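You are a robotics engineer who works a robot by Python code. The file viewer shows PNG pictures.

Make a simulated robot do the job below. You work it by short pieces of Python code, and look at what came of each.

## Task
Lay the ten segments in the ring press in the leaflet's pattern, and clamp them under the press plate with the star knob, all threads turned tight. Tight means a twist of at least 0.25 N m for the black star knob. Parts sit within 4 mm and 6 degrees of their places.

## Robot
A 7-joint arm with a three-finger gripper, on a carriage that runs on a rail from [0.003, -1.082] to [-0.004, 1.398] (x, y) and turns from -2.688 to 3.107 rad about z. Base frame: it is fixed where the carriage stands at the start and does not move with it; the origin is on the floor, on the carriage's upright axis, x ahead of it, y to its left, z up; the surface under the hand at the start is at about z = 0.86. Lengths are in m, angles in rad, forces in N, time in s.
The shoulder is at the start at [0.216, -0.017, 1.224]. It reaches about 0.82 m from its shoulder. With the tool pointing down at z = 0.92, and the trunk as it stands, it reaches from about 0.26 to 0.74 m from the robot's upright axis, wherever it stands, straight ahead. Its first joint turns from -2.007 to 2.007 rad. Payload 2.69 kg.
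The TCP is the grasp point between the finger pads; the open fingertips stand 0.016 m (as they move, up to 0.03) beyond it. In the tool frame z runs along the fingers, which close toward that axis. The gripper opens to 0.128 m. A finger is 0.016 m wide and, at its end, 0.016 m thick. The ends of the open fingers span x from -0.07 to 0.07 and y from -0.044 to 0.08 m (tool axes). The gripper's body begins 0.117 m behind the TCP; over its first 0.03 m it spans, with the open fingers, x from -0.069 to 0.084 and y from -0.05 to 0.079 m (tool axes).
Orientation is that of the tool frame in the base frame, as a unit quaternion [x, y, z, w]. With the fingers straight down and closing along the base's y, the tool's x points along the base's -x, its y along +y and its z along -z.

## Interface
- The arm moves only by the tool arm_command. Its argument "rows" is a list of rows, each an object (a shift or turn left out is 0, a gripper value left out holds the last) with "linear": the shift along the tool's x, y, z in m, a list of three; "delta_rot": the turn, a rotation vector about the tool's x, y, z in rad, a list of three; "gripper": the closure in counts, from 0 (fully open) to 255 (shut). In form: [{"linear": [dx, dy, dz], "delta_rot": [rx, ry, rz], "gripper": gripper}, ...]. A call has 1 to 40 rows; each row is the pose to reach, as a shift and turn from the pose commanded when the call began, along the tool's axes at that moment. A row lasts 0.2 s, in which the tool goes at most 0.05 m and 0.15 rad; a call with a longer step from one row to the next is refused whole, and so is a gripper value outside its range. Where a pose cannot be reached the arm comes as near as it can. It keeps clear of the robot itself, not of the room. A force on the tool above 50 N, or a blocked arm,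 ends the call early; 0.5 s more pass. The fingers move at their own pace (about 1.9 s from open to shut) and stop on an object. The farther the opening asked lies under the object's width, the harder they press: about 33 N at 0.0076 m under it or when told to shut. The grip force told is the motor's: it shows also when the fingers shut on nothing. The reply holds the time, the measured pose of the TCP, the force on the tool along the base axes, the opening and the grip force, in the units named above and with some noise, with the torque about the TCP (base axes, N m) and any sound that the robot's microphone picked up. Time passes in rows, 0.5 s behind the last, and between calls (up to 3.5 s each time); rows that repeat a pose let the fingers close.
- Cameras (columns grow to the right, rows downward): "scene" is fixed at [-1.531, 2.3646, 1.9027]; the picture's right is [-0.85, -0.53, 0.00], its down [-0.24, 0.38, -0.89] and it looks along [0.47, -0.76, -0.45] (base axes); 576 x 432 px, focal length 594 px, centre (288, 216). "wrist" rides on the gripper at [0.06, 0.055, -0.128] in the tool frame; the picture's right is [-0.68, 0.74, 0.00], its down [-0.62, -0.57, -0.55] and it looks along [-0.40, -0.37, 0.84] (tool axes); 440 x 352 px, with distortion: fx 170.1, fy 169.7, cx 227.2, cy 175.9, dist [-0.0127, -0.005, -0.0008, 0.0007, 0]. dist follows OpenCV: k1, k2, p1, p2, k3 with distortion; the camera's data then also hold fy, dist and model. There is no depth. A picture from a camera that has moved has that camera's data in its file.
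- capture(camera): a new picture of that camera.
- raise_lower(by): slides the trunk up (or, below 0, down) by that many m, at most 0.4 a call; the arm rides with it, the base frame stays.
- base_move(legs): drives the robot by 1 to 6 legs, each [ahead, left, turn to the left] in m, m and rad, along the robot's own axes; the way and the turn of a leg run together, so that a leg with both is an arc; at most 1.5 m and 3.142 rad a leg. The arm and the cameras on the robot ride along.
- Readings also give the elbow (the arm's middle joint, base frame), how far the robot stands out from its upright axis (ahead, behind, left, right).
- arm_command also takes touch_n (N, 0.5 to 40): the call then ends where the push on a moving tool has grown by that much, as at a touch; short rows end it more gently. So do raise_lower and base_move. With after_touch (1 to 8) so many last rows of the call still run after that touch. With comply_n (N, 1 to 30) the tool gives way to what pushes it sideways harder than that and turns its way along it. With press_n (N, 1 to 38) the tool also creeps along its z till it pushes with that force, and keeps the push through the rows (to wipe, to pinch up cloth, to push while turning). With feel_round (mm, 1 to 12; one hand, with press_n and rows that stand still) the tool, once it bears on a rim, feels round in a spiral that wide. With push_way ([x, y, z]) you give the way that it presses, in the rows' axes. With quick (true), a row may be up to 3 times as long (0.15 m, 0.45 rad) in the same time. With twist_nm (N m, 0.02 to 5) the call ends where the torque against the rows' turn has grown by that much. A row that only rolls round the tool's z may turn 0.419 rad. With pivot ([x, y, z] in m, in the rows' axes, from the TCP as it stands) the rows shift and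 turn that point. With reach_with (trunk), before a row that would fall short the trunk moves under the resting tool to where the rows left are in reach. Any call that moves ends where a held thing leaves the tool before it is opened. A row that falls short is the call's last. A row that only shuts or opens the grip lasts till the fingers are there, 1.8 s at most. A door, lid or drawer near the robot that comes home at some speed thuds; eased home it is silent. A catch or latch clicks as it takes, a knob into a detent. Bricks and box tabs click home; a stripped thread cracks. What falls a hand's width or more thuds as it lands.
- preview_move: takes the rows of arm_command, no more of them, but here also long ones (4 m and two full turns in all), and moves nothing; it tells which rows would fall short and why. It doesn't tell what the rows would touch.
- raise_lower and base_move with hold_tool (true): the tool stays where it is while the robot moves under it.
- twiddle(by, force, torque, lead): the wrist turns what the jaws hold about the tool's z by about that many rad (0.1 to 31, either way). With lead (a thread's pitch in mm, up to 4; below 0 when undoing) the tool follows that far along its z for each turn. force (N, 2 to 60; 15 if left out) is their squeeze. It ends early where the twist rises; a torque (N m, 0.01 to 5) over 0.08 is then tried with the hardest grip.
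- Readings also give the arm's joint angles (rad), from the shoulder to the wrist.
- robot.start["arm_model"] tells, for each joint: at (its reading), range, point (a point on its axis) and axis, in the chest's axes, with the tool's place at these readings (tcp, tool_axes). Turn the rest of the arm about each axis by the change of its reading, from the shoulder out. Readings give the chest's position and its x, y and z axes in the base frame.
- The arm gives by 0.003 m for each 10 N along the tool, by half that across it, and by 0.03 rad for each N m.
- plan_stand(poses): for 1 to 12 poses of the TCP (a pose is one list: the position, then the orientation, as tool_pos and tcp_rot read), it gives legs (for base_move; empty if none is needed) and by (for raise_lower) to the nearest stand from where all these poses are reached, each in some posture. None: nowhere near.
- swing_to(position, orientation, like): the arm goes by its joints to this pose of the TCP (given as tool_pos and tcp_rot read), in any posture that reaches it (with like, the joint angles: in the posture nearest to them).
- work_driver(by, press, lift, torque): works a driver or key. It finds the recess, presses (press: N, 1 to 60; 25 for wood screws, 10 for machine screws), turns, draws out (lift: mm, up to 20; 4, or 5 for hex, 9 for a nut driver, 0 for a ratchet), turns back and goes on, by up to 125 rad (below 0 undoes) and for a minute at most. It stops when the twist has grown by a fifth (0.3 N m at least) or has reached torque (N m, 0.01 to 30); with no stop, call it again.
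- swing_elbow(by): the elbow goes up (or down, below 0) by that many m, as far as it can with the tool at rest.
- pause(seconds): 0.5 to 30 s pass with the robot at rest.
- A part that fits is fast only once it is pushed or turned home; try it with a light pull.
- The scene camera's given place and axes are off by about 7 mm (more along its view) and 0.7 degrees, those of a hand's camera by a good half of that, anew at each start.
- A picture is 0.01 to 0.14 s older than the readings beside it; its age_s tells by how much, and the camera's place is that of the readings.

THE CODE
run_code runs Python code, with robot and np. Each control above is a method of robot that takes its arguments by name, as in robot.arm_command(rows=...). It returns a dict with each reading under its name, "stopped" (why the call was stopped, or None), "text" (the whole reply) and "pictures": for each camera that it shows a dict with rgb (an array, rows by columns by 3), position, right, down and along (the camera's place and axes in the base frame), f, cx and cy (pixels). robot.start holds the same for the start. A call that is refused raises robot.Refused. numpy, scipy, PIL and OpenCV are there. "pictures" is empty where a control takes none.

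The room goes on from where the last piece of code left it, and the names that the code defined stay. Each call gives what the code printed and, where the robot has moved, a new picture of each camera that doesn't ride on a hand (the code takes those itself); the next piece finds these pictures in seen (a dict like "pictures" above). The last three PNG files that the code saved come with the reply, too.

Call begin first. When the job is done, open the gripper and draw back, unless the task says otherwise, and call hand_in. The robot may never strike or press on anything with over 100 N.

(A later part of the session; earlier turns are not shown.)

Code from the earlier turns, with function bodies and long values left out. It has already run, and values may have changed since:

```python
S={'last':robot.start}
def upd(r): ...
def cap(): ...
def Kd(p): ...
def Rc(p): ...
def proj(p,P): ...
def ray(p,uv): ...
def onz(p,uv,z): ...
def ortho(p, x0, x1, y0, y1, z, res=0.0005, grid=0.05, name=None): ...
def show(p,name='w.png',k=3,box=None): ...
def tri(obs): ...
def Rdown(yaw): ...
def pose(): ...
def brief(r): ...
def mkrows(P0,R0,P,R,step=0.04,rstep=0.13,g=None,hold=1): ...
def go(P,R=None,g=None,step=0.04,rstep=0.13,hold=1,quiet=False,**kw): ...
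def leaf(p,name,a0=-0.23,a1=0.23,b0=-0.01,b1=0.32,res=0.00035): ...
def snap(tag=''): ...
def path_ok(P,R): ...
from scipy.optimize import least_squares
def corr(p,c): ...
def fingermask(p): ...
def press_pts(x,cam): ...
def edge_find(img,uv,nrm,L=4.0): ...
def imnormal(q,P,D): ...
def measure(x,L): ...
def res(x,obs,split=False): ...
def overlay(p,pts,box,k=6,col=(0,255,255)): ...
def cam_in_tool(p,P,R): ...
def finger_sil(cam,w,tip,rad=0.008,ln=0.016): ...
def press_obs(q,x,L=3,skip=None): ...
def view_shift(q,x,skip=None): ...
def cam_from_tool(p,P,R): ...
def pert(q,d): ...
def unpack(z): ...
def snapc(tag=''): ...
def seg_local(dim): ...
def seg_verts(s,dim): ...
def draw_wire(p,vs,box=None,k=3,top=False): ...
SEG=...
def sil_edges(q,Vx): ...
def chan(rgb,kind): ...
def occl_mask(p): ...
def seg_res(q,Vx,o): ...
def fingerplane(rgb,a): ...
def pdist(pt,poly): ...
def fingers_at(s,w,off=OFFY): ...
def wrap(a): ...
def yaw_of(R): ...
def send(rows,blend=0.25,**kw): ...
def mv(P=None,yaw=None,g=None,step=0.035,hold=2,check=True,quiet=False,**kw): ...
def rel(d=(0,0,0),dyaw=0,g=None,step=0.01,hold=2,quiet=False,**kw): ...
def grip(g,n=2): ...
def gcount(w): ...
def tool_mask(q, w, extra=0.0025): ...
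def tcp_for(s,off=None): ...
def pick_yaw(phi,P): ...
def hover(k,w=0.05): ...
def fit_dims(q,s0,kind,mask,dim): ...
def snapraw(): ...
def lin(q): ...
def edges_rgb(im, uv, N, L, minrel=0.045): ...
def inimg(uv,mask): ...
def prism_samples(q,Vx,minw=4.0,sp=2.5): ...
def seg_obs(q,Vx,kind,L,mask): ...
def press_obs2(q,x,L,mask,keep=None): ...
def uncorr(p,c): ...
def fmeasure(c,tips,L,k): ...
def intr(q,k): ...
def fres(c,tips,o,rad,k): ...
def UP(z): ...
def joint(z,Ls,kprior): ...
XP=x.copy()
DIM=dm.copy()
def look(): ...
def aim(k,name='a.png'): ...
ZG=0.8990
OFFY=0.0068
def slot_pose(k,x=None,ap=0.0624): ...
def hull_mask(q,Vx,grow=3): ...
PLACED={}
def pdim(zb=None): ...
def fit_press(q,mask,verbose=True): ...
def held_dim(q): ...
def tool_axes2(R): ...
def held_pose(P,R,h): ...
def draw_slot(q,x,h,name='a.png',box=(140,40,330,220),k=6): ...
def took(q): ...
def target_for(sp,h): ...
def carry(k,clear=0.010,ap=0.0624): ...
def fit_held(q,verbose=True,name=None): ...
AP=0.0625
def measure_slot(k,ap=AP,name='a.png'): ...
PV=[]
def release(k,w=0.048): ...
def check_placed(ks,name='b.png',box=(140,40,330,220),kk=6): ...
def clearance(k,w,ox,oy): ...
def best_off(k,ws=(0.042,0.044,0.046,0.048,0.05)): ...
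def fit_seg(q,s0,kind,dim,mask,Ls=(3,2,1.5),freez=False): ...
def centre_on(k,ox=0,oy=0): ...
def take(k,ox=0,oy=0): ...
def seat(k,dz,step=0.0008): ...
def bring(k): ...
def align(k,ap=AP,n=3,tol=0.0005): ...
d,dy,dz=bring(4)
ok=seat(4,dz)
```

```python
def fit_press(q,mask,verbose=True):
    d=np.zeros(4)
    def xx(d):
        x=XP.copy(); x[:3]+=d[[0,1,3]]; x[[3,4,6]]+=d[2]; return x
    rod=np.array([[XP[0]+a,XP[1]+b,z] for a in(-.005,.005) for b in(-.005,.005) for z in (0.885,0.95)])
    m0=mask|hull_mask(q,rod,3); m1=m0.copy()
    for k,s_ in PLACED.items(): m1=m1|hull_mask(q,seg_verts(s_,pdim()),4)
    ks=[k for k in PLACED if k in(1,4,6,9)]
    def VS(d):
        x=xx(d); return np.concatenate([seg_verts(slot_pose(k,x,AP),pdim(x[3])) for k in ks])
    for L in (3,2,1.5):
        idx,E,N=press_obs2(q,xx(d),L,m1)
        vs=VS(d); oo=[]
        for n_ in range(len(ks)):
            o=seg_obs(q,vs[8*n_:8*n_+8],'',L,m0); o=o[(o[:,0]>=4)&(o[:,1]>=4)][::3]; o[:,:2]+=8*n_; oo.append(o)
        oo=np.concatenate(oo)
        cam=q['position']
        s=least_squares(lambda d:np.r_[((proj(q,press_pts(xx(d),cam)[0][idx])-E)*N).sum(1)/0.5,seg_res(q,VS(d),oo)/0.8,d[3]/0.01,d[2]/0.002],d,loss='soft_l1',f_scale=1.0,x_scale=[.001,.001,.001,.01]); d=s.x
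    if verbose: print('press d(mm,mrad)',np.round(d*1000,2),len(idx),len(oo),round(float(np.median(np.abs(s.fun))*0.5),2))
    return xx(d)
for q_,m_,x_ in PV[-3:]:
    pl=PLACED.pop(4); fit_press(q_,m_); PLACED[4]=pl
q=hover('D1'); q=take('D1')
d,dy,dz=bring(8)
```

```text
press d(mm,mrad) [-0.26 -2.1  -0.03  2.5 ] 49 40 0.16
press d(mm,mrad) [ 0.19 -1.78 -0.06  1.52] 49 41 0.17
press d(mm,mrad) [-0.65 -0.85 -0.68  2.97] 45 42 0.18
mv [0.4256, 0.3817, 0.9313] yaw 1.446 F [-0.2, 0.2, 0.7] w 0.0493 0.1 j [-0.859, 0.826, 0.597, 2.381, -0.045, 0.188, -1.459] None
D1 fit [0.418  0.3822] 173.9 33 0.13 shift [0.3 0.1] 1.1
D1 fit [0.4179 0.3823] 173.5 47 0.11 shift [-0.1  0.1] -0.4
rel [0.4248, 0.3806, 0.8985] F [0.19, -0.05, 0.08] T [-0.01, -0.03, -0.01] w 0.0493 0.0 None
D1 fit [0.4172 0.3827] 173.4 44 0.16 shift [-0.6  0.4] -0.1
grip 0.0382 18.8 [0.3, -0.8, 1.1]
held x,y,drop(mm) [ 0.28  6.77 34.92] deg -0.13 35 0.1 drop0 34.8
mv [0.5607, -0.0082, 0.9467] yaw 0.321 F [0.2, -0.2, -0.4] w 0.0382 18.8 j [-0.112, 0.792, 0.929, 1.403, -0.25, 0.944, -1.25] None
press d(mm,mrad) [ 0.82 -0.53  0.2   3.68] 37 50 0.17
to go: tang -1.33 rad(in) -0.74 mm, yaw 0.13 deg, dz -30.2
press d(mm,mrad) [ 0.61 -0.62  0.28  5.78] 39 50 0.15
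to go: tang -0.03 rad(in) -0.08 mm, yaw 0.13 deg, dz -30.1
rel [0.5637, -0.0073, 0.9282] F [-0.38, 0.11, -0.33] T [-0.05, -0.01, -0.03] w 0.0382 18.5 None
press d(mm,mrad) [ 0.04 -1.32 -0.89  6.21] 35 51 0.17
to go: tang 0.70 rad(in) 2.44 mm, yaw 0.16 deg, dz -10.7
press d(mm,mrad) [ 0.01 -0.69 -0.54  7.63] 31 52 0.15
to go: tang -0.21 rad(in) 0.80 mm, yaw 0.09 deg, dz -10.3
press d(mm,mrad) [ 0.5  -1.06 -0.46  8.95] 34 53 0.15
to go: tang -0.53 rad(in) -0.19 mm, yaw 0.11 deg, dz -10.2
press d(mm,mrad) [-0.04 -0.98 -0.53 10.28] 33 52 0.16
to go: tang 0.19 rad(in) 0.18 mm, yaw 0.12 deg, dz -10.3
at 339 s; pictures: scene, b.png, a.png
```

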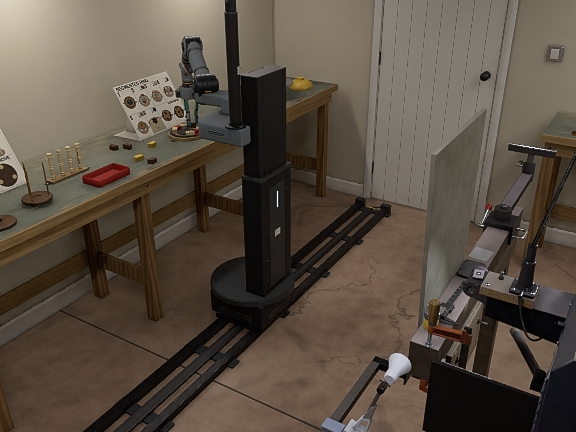

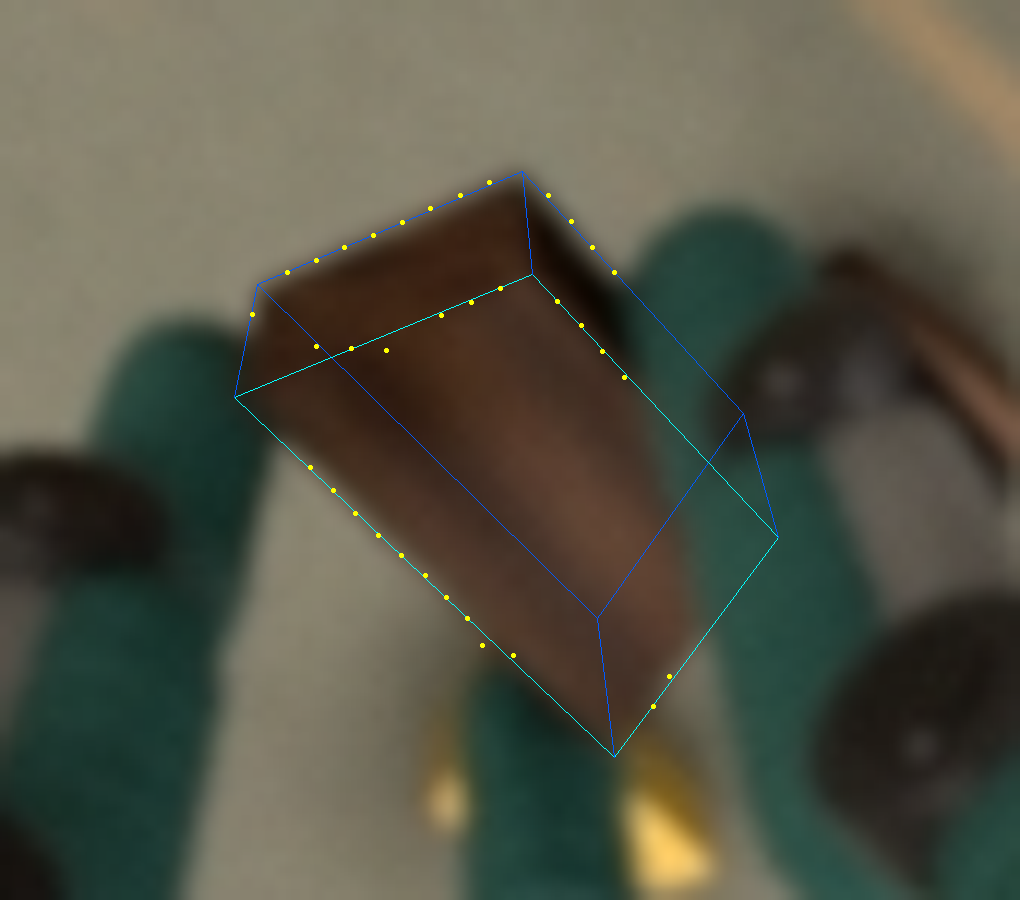

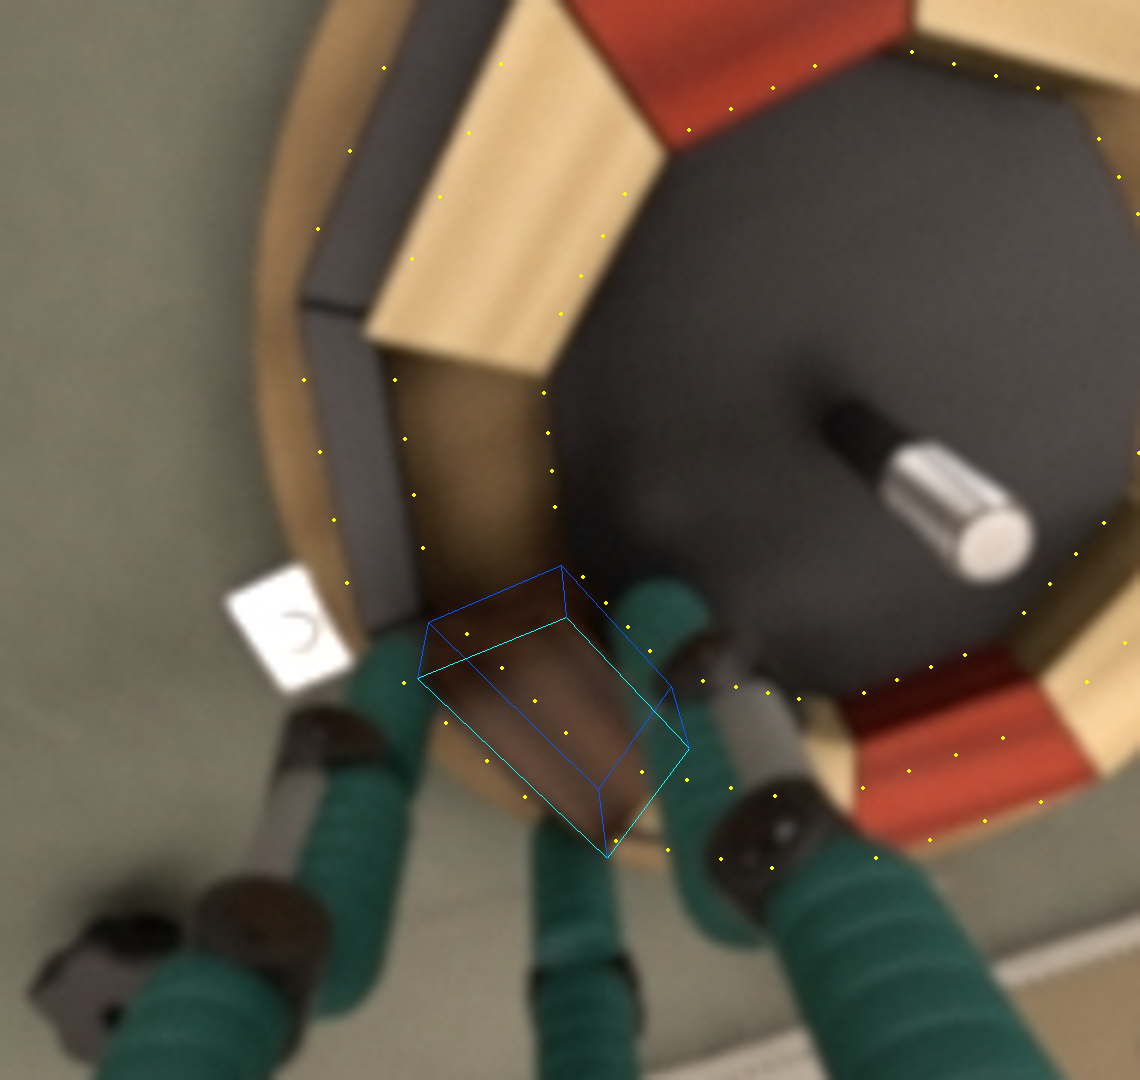

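```python
ok=seat(8,dz)
assert ok
q=release(8)
import shutil; shutil.copy('b.png','c.png')
q=hover('D2'); q=take('D2')
d,dy,dz=bring(7)
```

```text
resync stopped in row 18: the force on the tool changed by as much as was asked; the commanded pose now lies on the row's line, as far along as the tool got 0.0032 0.005
seat F [0.0, 0.1, 0.4] w 0.0382 touch
press d(mm,mrad) [ 1.47 -0.78 -0.09  5.02] 36 56 0.16
to go: tang 0.06 rad(in) -0.07 mm, yaw 0.06 deg, dz 0.4
press d(mm,mrad) [ 1.25 -0.64  0.05  5.58] 41 53 0.13
slot 8 tang -0.26 in 0.80 deg -0.91 31 0.17
mv [0.424, 0.4559, 0.9306] yaw 1.609 F [0.6, 0.5, -0.3] w 0.0497 0.1 j [-0.986, 0.738, 0.637, 2.276, -0.07, 0.264, -1.421] None
D2 fit [0.4173 0.4556] 182.7 33 0.11 shift [ 0.3 -0.1] 0.5
D2 fit [0.4177 0.4548] 182.5 48 0.16 shift [ 0.4 -0.8] -0.2
rel [0.4236, 0.4537, 0.8993] F [0.13, 0.0, -0.49] T [0.02, 0.0, -0.02] w 0.0497 0.1 None
D2 fit [0.4176 0.4543] 183.1 46 0.22 shift [-0.1 -0.4] 0.6
grip 0.0385 18.4 [0.7, 0.0, 0.4]
held x,y,drop(mm) [-0.15  6.78 34.49] deg 0.24 34 0.12 drop0 34.8
mv [0.5155, -0.008, 0.9476] yaw -0.317 F [-1.1, -0.3, -0.6] w 0.0385 17.5 j [-0.173, 0.939, 0.846, 1.588, -0.211, 0.822, -0.663] None
press d(mm,mrad) [ 0.95 -0.96 -1.44  2.16] 28 53 0.19
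to go: tang -1.76 rad(in) -0.42 mm, yaw 0.20 deg, dz -32.2
press d(mm,mrad) [ 0.78 -0.78 -1.44  4.73] 28 54 0.18
to go: tang -0.11 rad(in) 0.09 mm, yaw 0.16 deg, dz -32.2
rel [0.5175, -0.0096, 0.9256] F [0.04, 0.4, -0.07] T [0.03, 0.0, 0.0] w 0.0385 18.2 None
press d(mm,mrad) [ 0.14 -1.51 -1.56  7.23] 24 58 0.16
to go: tang 0.12 rad(in) 2.20 mm, yaw 0.31 deg, dz -9.6
press d(mm,mrad) [ 0.59 -0.94 -1.48  3.58] 26 57 0.17
to go: tang 0.01 rad(in) 0.85 mm, yaw -0.18 deg, dz -9.5
press d(mm,mrad) [ 0.06 -0.92 -1.5   1.55] 27 56 0.22
to go: tang 0.65 rad(in) 0.20 mm, yaw -0.19 deg, dz -9.6
press d(mm,mrad) [ 0.49 -1.31 -1.82 -2.67] 28 57 0.22
to go: tang 0.02 rad(in) -0.16 mm, yaw -0.32 deg, dz -9.9
at 378 s; pictures: scene, c.png, b.png, a.png
```

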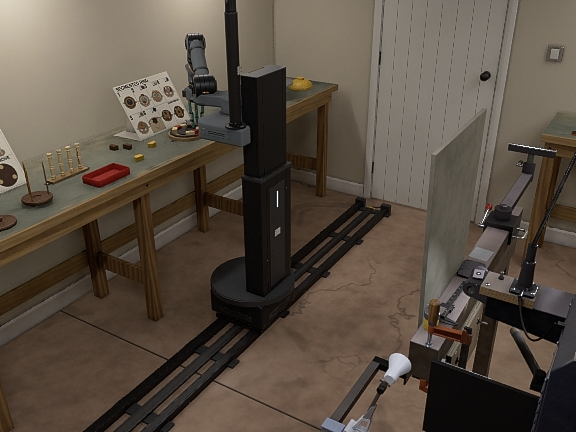

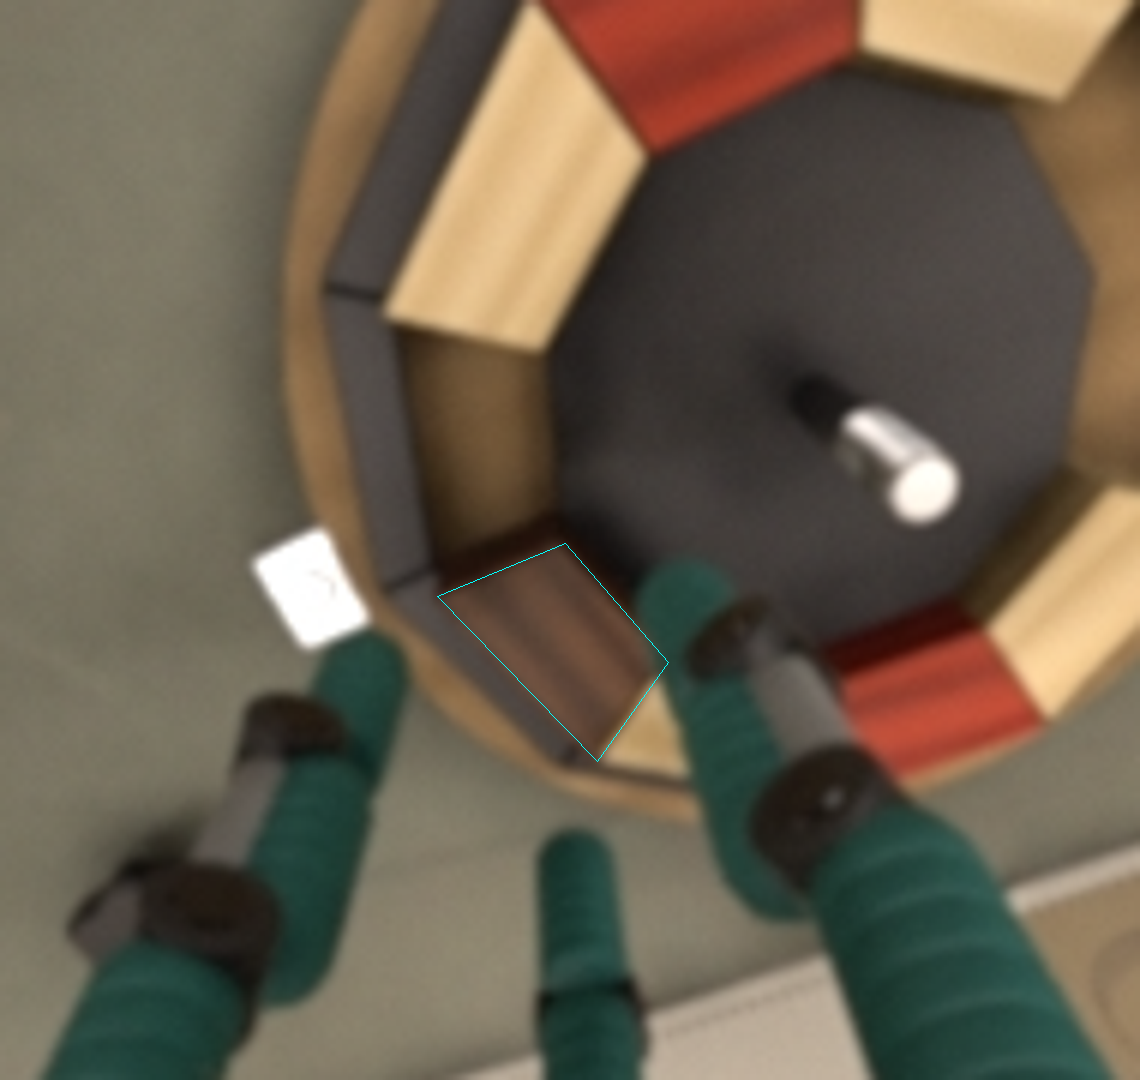

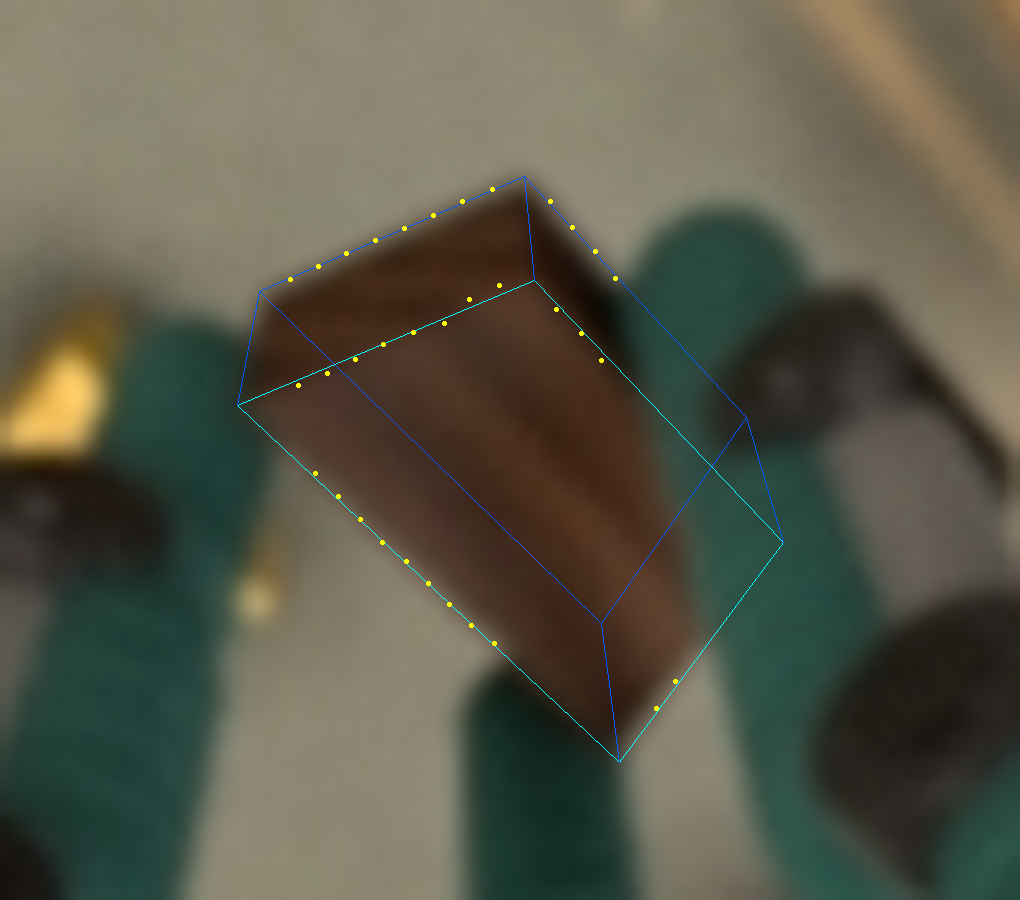

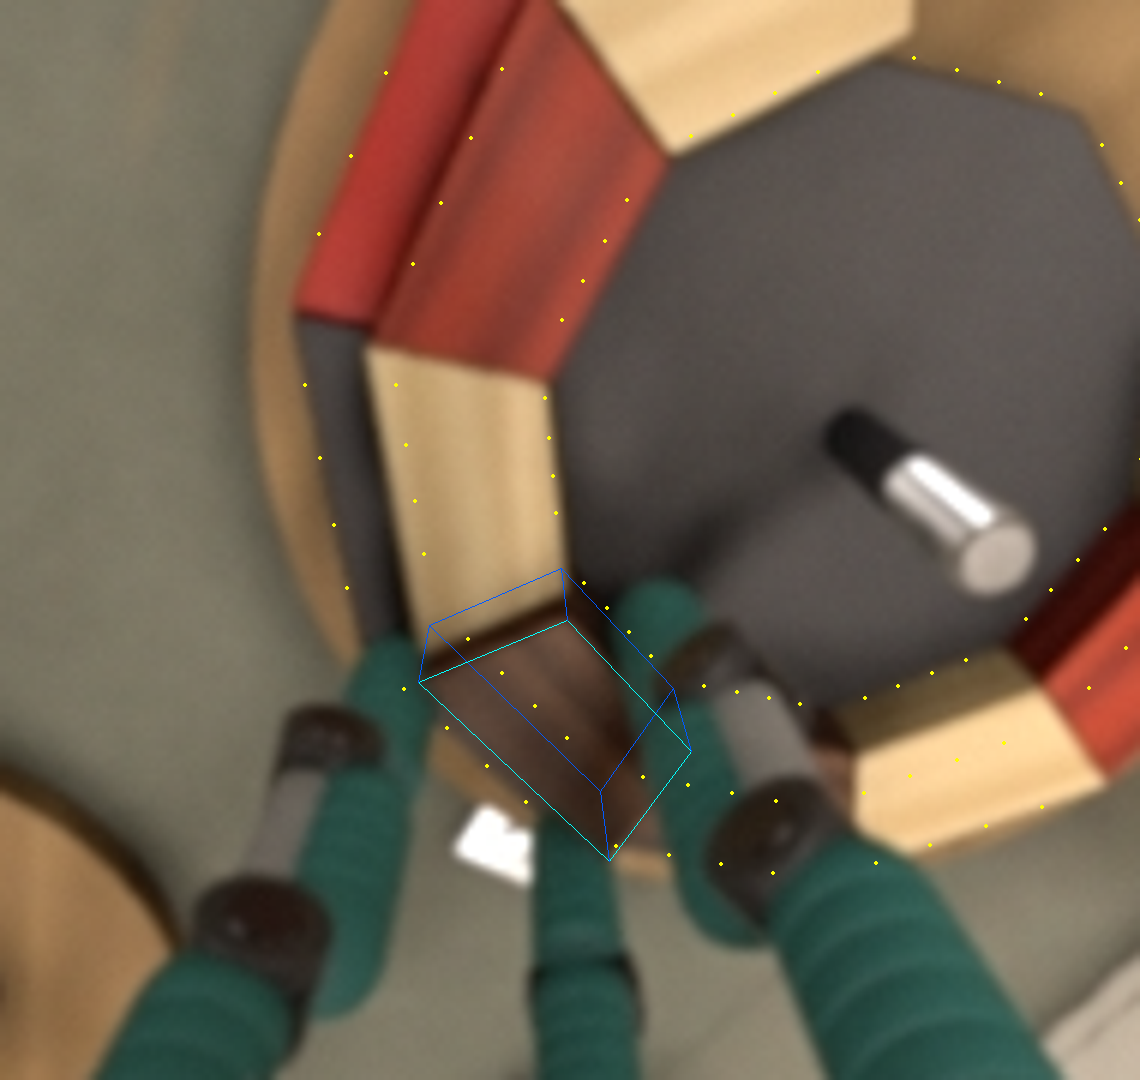

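```python
ok=seat(7,dz)
assert ok
q=release(7); shutil.copy('b.png','c.png')
mv([*S['cmd'][0][:2],1.01],quiet=True,hold=0)
mv([0.55,0.25,1.01],0.0,quiet=True,hold=1)
def base(dy):
    r=upd(robot.base_move(legs=[[0,dy,0]])); print(r['tool_pos'],r['robot x, y, heading'],r['stopped'])
    r=upd(robot.pause(seconds=1.0)); S['cmd']=pose(); S['yaw']+=wrap(yaw_of(S['cmd'][1])-S['yaw'])
base(0.11)
for k in ('D3','D4'):
    P=np.r_[tcp_for(SEG[k]),ZG]; print(k,P,best_off(k)[:3],robot.preview_move(rows=mkrows(*S['cmd'],P,Rdown(pick_yaw(SEG[k][2],P)),0.05,0.15))['text'])
for k in (2,3):
    xy,phi=target_for(slot_pose(k),[0,OFFY,0]); print(k,xy,pick_yaw(phi,xy))
```

```text
resync stopped in row 16: the force on the tool changed by as much as was asked; the commanded pose now lies on the row's line, as far along as the tool got 0.004 0.004
seat F [-0.8, 0.6, 0.7] w 0.0385 touch
press d(mm,mrad) [ 0.43 -1.55 -1.72 -0.36] 29 59 0.21
to go: tang -0.74 rad(in) -0.01 mm, yaw -0.37 deg, dz -0.9
press d(mm,mrad) [-0.37 -1.05 -0.98 -0.14] 31 51 0.16
slot 7 tang 1.57 in 0.12 deg -0.96 24 0.16
[0.5518, 0.3586, 1.0106] [0.0014, 0.365, 0.01] None
D3 [0.66027748 0.38285729 0.899     ] [(np.float64(3.78), 0.05, np.float64(0.0), np.float64(0.0)), (np.float64(3.61), 0.05, np.float64(-0.002), np.float64(-0.0005)), (np.float64(3.57), 0.048, np.float64(-0.001), np.float64(-0.001))] every row is in reach
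D4 [0.71333941 0.41727916 0.899     ] [(np.float64(3.75), 0.05, np.float64(0.0), np.float64(0.0)), (np.float64(3.61), 0.05, np.float64(-0.002), np.float64(-0.0005)), (np.float64(3.57), 0.048, np.float64(-0.001), np.float64(-0.001))] every row is in reach
2 [0.56075929 0.12688417] -3.4527105631530657
3 [0.51799154 0.1267541 ] -2.8243920324351075
at 390 s; pictures: scene, a.png, b.png, c.png
```

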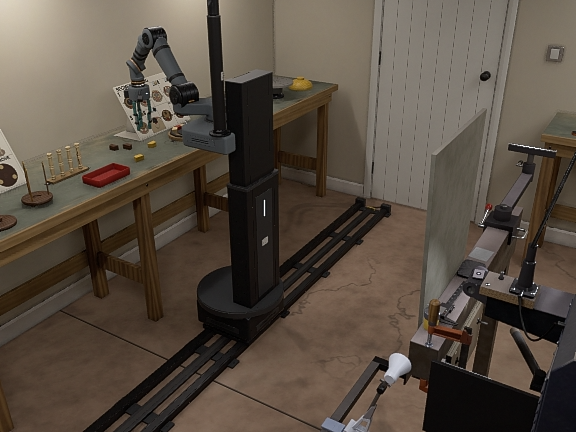

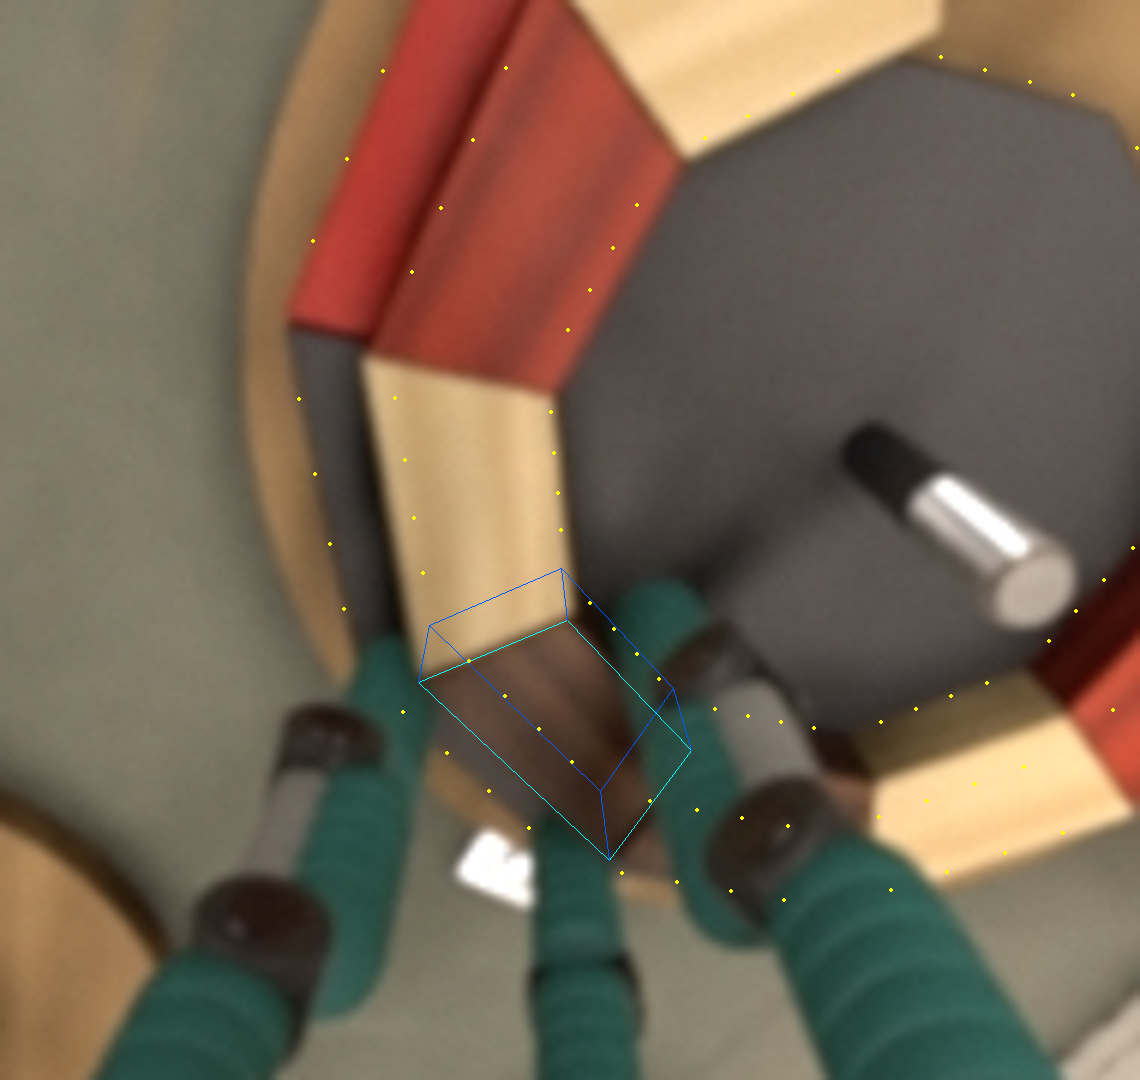

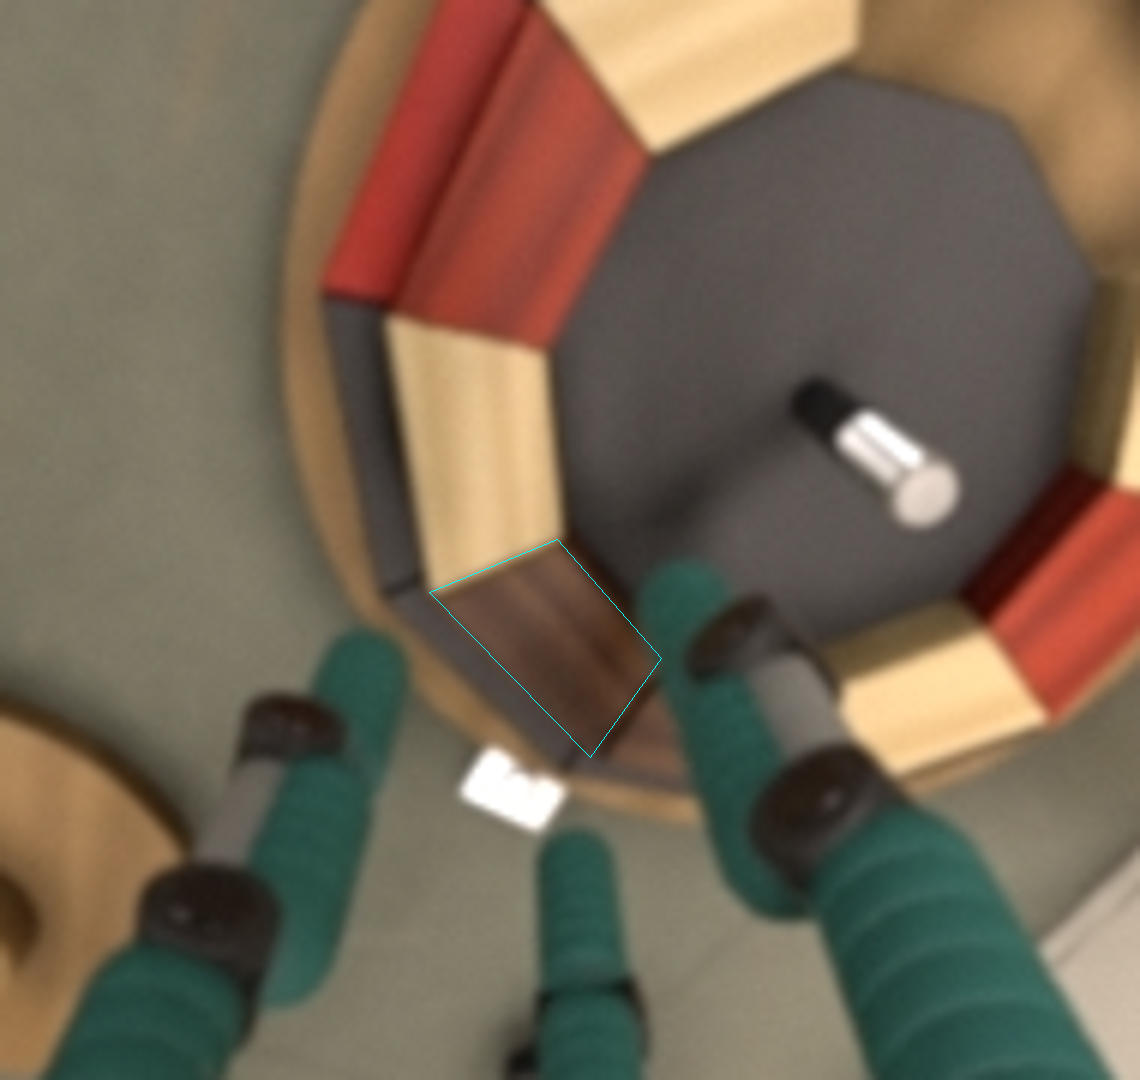

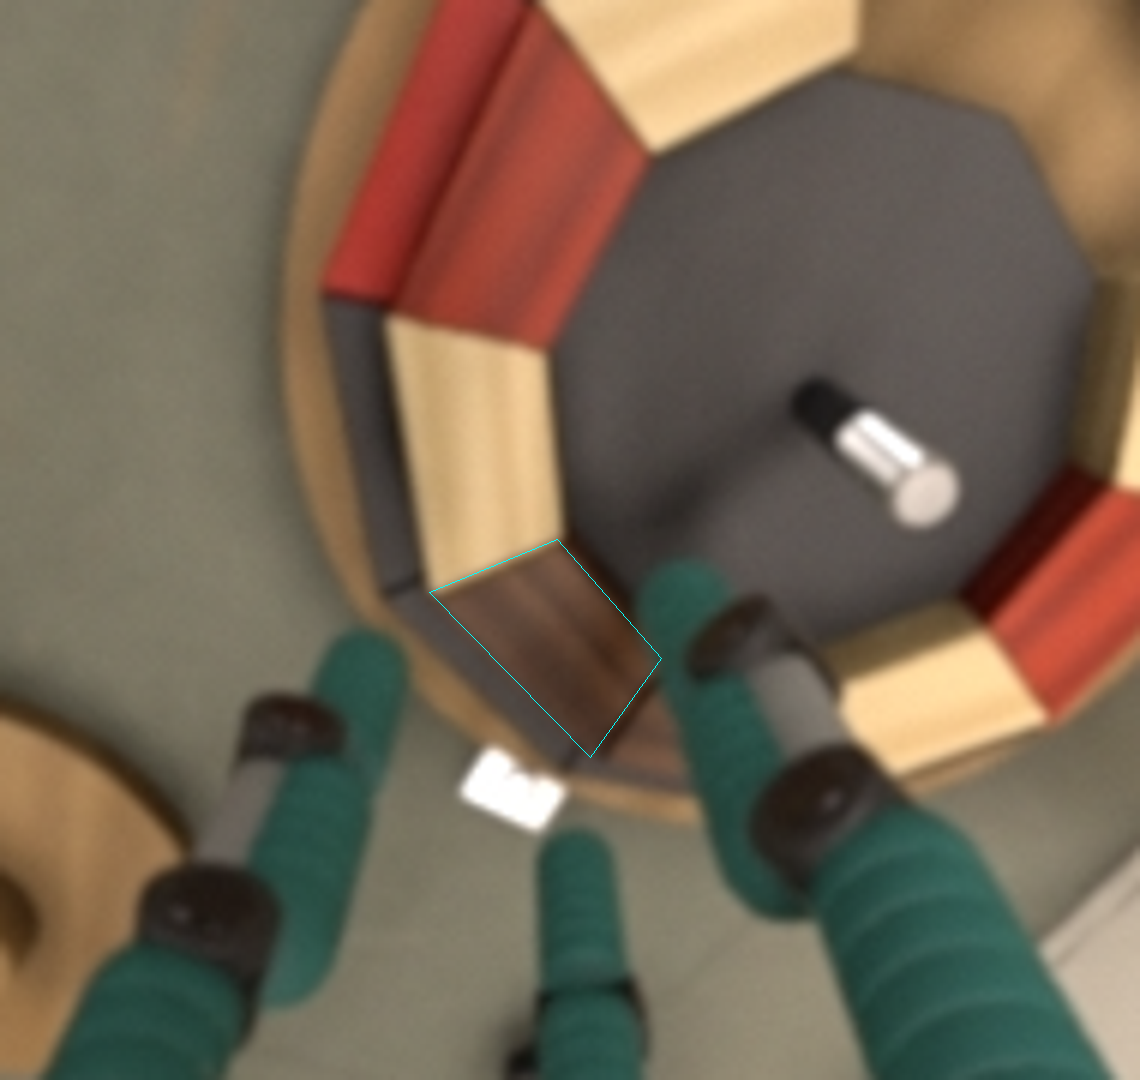

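```python
q=hover('D3'); q=aim('D3')
m=tool_mask(q,q['w'],0.002); z,n,e=fit_seg(q,SEG['D4'],'D',DIM,m); print(z,n,e,SEG['D4'])
draw_wire(q,[seg_verts(SEG['D3'],DIM),seg_verts(z[:3],DIM)],(140,80,320,240),6).save('a.png')
```

```text
mv [0.6604, 0.3832, 0.9328] yaw -3.138 F [0.3, -0.6, 0.2] w 0.0494 0.1 j [-0.709, 0.881, 1.124, 1.028, -0.314, 1.155, 2.655] None
D3 fit [0.6601 0.3745] -88.9 33 0.14 shift [-0.2 -1.5] 0.9
D3 fit [0.66   0.3744] -89.4 34 0.1 shift [-0.1 -0.1] -0.5
[0.71305632 0.42191756 1.59654829 0.        ] 49 0.16417460118531077 [0.71323835 0.42407841 1.58565767]
at 397 s; pictures: scene, a.png
```

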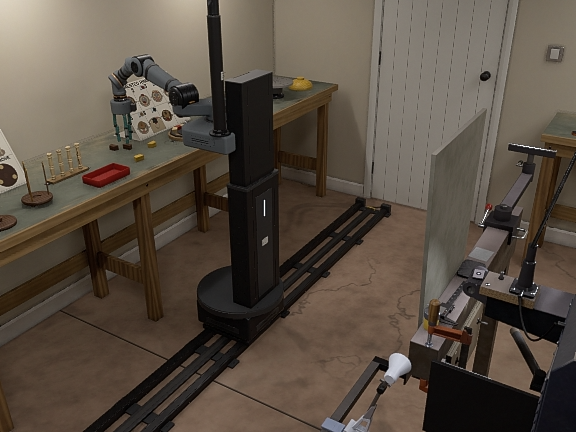

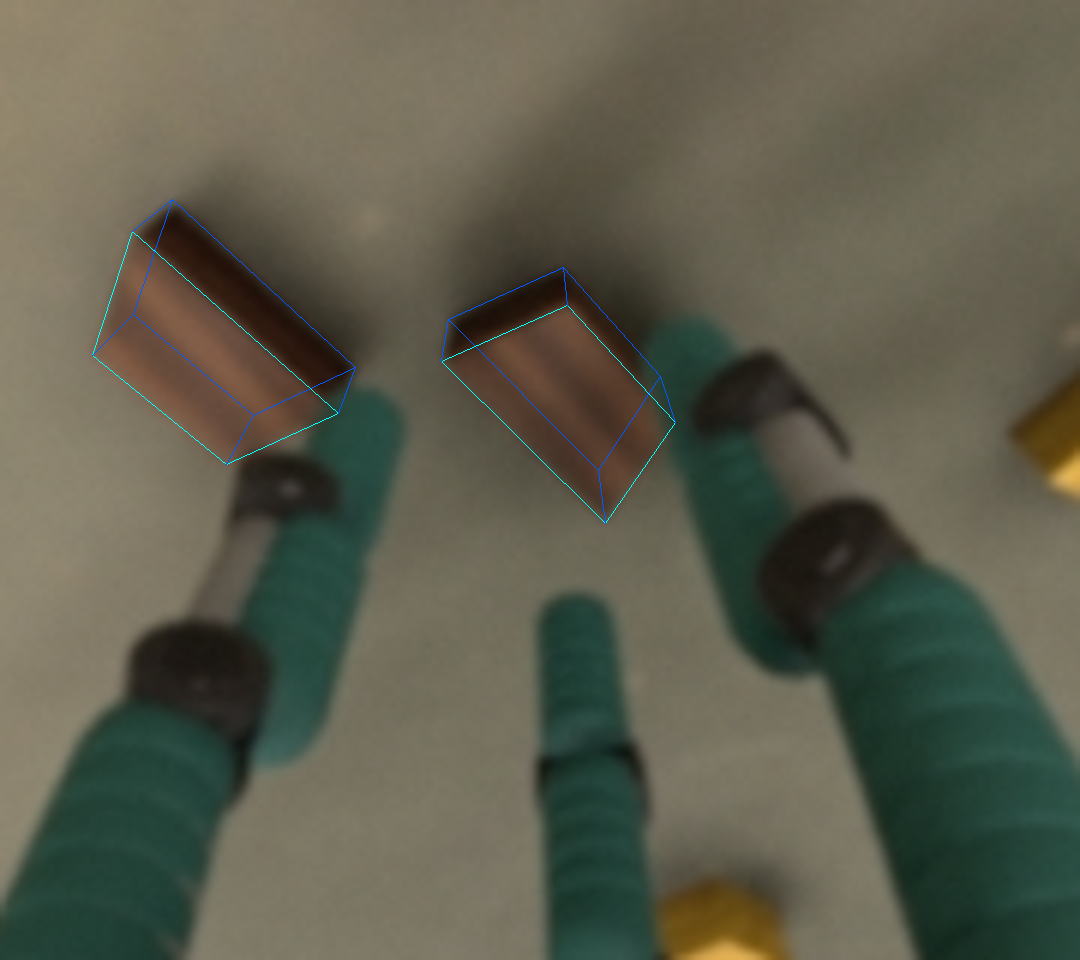

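```python
SEG['D4']=z[:3]
q=take('D3')
d,dy,dz=bring(3)
ok=seat(3,dz)
if ok: q=release(3)
```

```text
D3 fit [0.6601 0.3741] -89.7 44 0.13 shift [ 0.  -0.3] -0.4
rel [0.6599, 0.3818, 0.8991] F [0.35, 0.75, 0.07] T [0.03, -0.01, -0.02] w 0.0494 0.0 None
D3 fit [0.6599 0.374 ] -89.6 46 0.16 shift [-0.1 -0.1] 0.1
grip 0.0385 18.2 [-0.5, -0.3, 0.3]
held x,y,drop(mm) [-0.26  6.79 34.94] deg 0.11 32 0.12 drop0 34.8
mv [0.5176, 0.1293, 0.9496] yaw -2.827 F [0.4, 0.0, -0.3] w 0.0385 18.2 j [-0.504, 1.276, 0.923, 1.398, -0.253, 0.953, 1.806] None
press d(mm,mrad) [ 0.71 -0.92 -1.93 -0.25] 20 49 0.16
to go: tang 0.37 rad(in) 0.96 mm, yaw 0.02 deg, dz -33.1
press d(mm,mrad) [ 1.26 -1.62 -1.99  0.02] 19 49 0.17
to go: tang 0.32 rad(in) 0.91 mm, yaw 0.02 deg, dz -33.1
press d(mm,mrad) [ 0.18 -1.73 -1.97 -0.06] 20 50 0.17
to go: tang -0.93 rad(in) 0.13 mm, yaw 0.00 deg, dz -33.1
  resync stopped in row 14: the force on the tool changed by as much as was asked; the commanded pose now lies on the row's line, as far along as the tool got 0.0013 0.003
rel [0.519, 0.1296, 0.9255] F [0.3, 0.55, -0.5] T [-0.03, -0.05, -0.01] w 0.0385 18.4 stopped in row 14: the force on the tool changed by as much as was asked; the commanded pose now lies on the row's line, as far along as the tool got
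Traceback (most recent call last):
  File "code43", line 4, in <module>
    d,dy,dz=bring(3)
            ~~~~~^^^
  File "code34", line 15, in bring
    if r['stopped']: raise Exception('touched on the way down')
                     ^^^^^^^^^^^^^^^^^^^^^^^^^^^^^^^^^^^^^^^^^^
Exception: touched on the way down
at 419 s; pictures: scene, b.png, a.png
```

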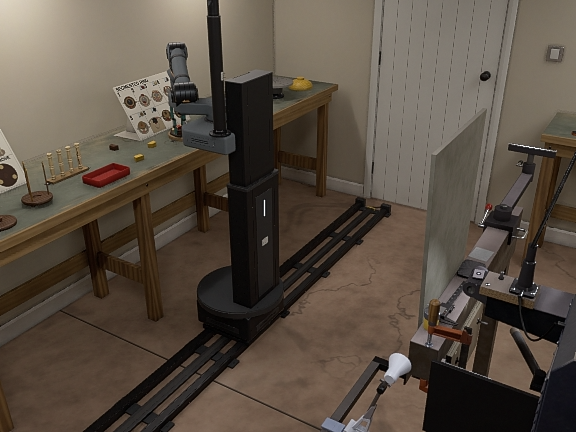

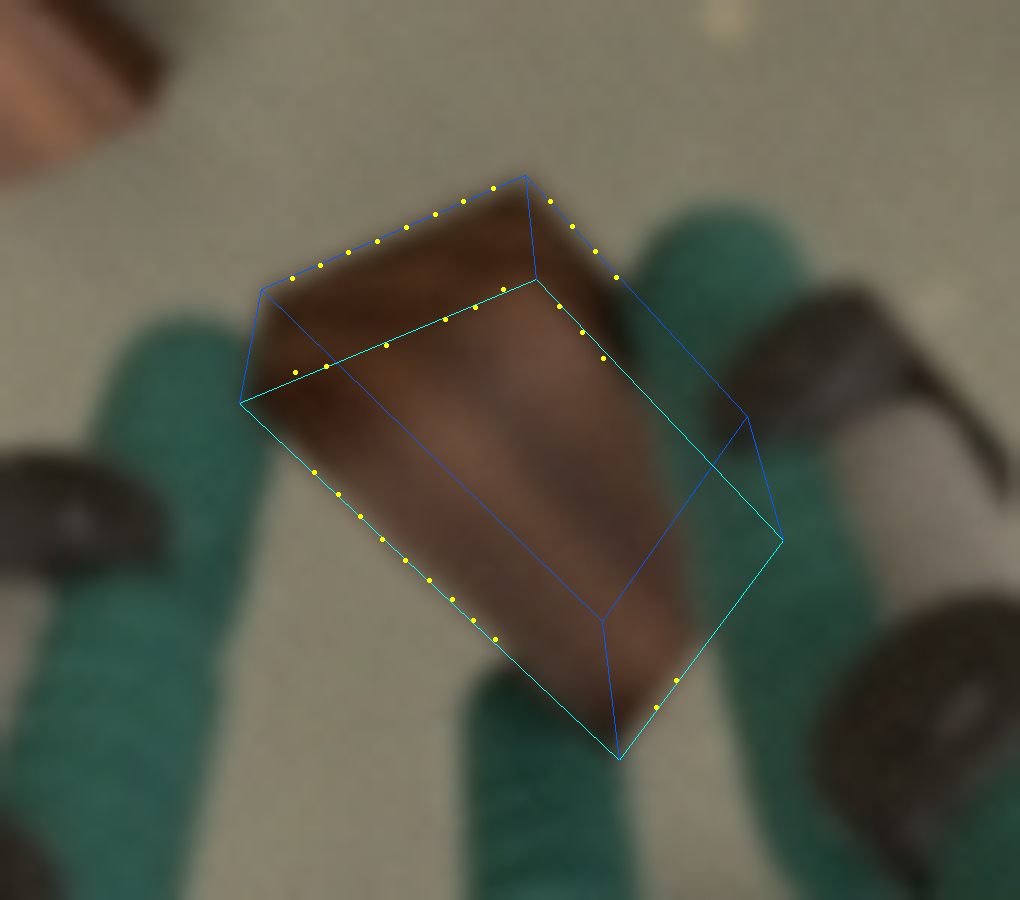

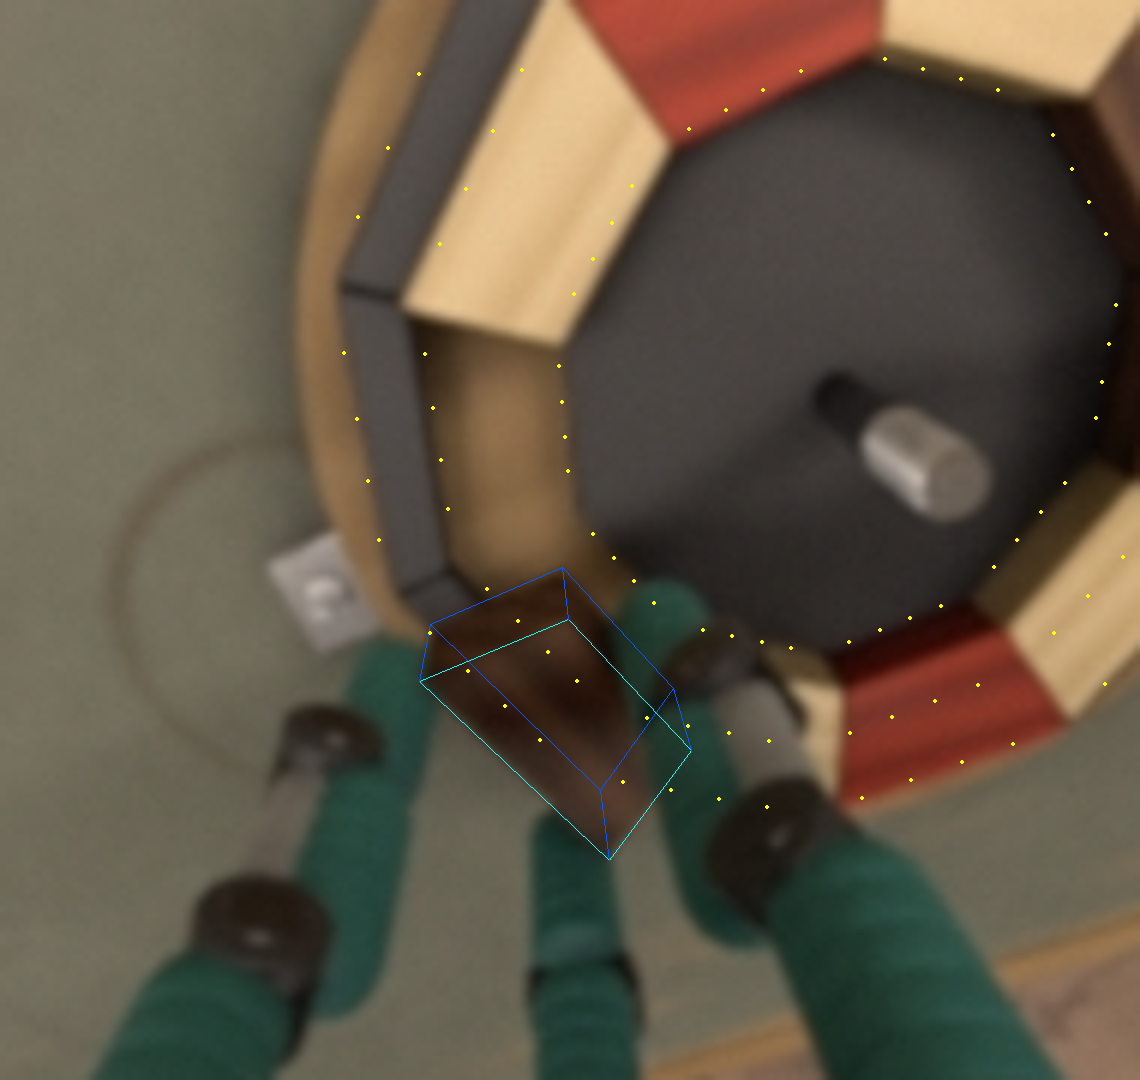

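```python
d,dy,dz,q=measure_slot(3)
rel([0,0,0.0025],hold=4)
d,dy,dz,q=measure_slot(3)
```

```text
press d(mm,mrad) [ 0.39 -0.3  -2.6  -4.06] 13 52 0.14
to go: tang -1.01 rad(in) 2.72 mm, yaw -0.11 deg, dz -10.1
rel [0.519, 0.1288, 0.9275] F [-0.23, 0.13, 0.19] T [0.01, -0.01, -0.06] w 0.0385 18.7 None
press d(mm,mrad) [ 0.4  -0.34 -2.17 -4.02] 14 52 0.14
to go: tang -1.01 rad(in) 2.75 mm, yaw -0.11 deg, dz -12.2
at 420 s; pictures: scene, a.png
```

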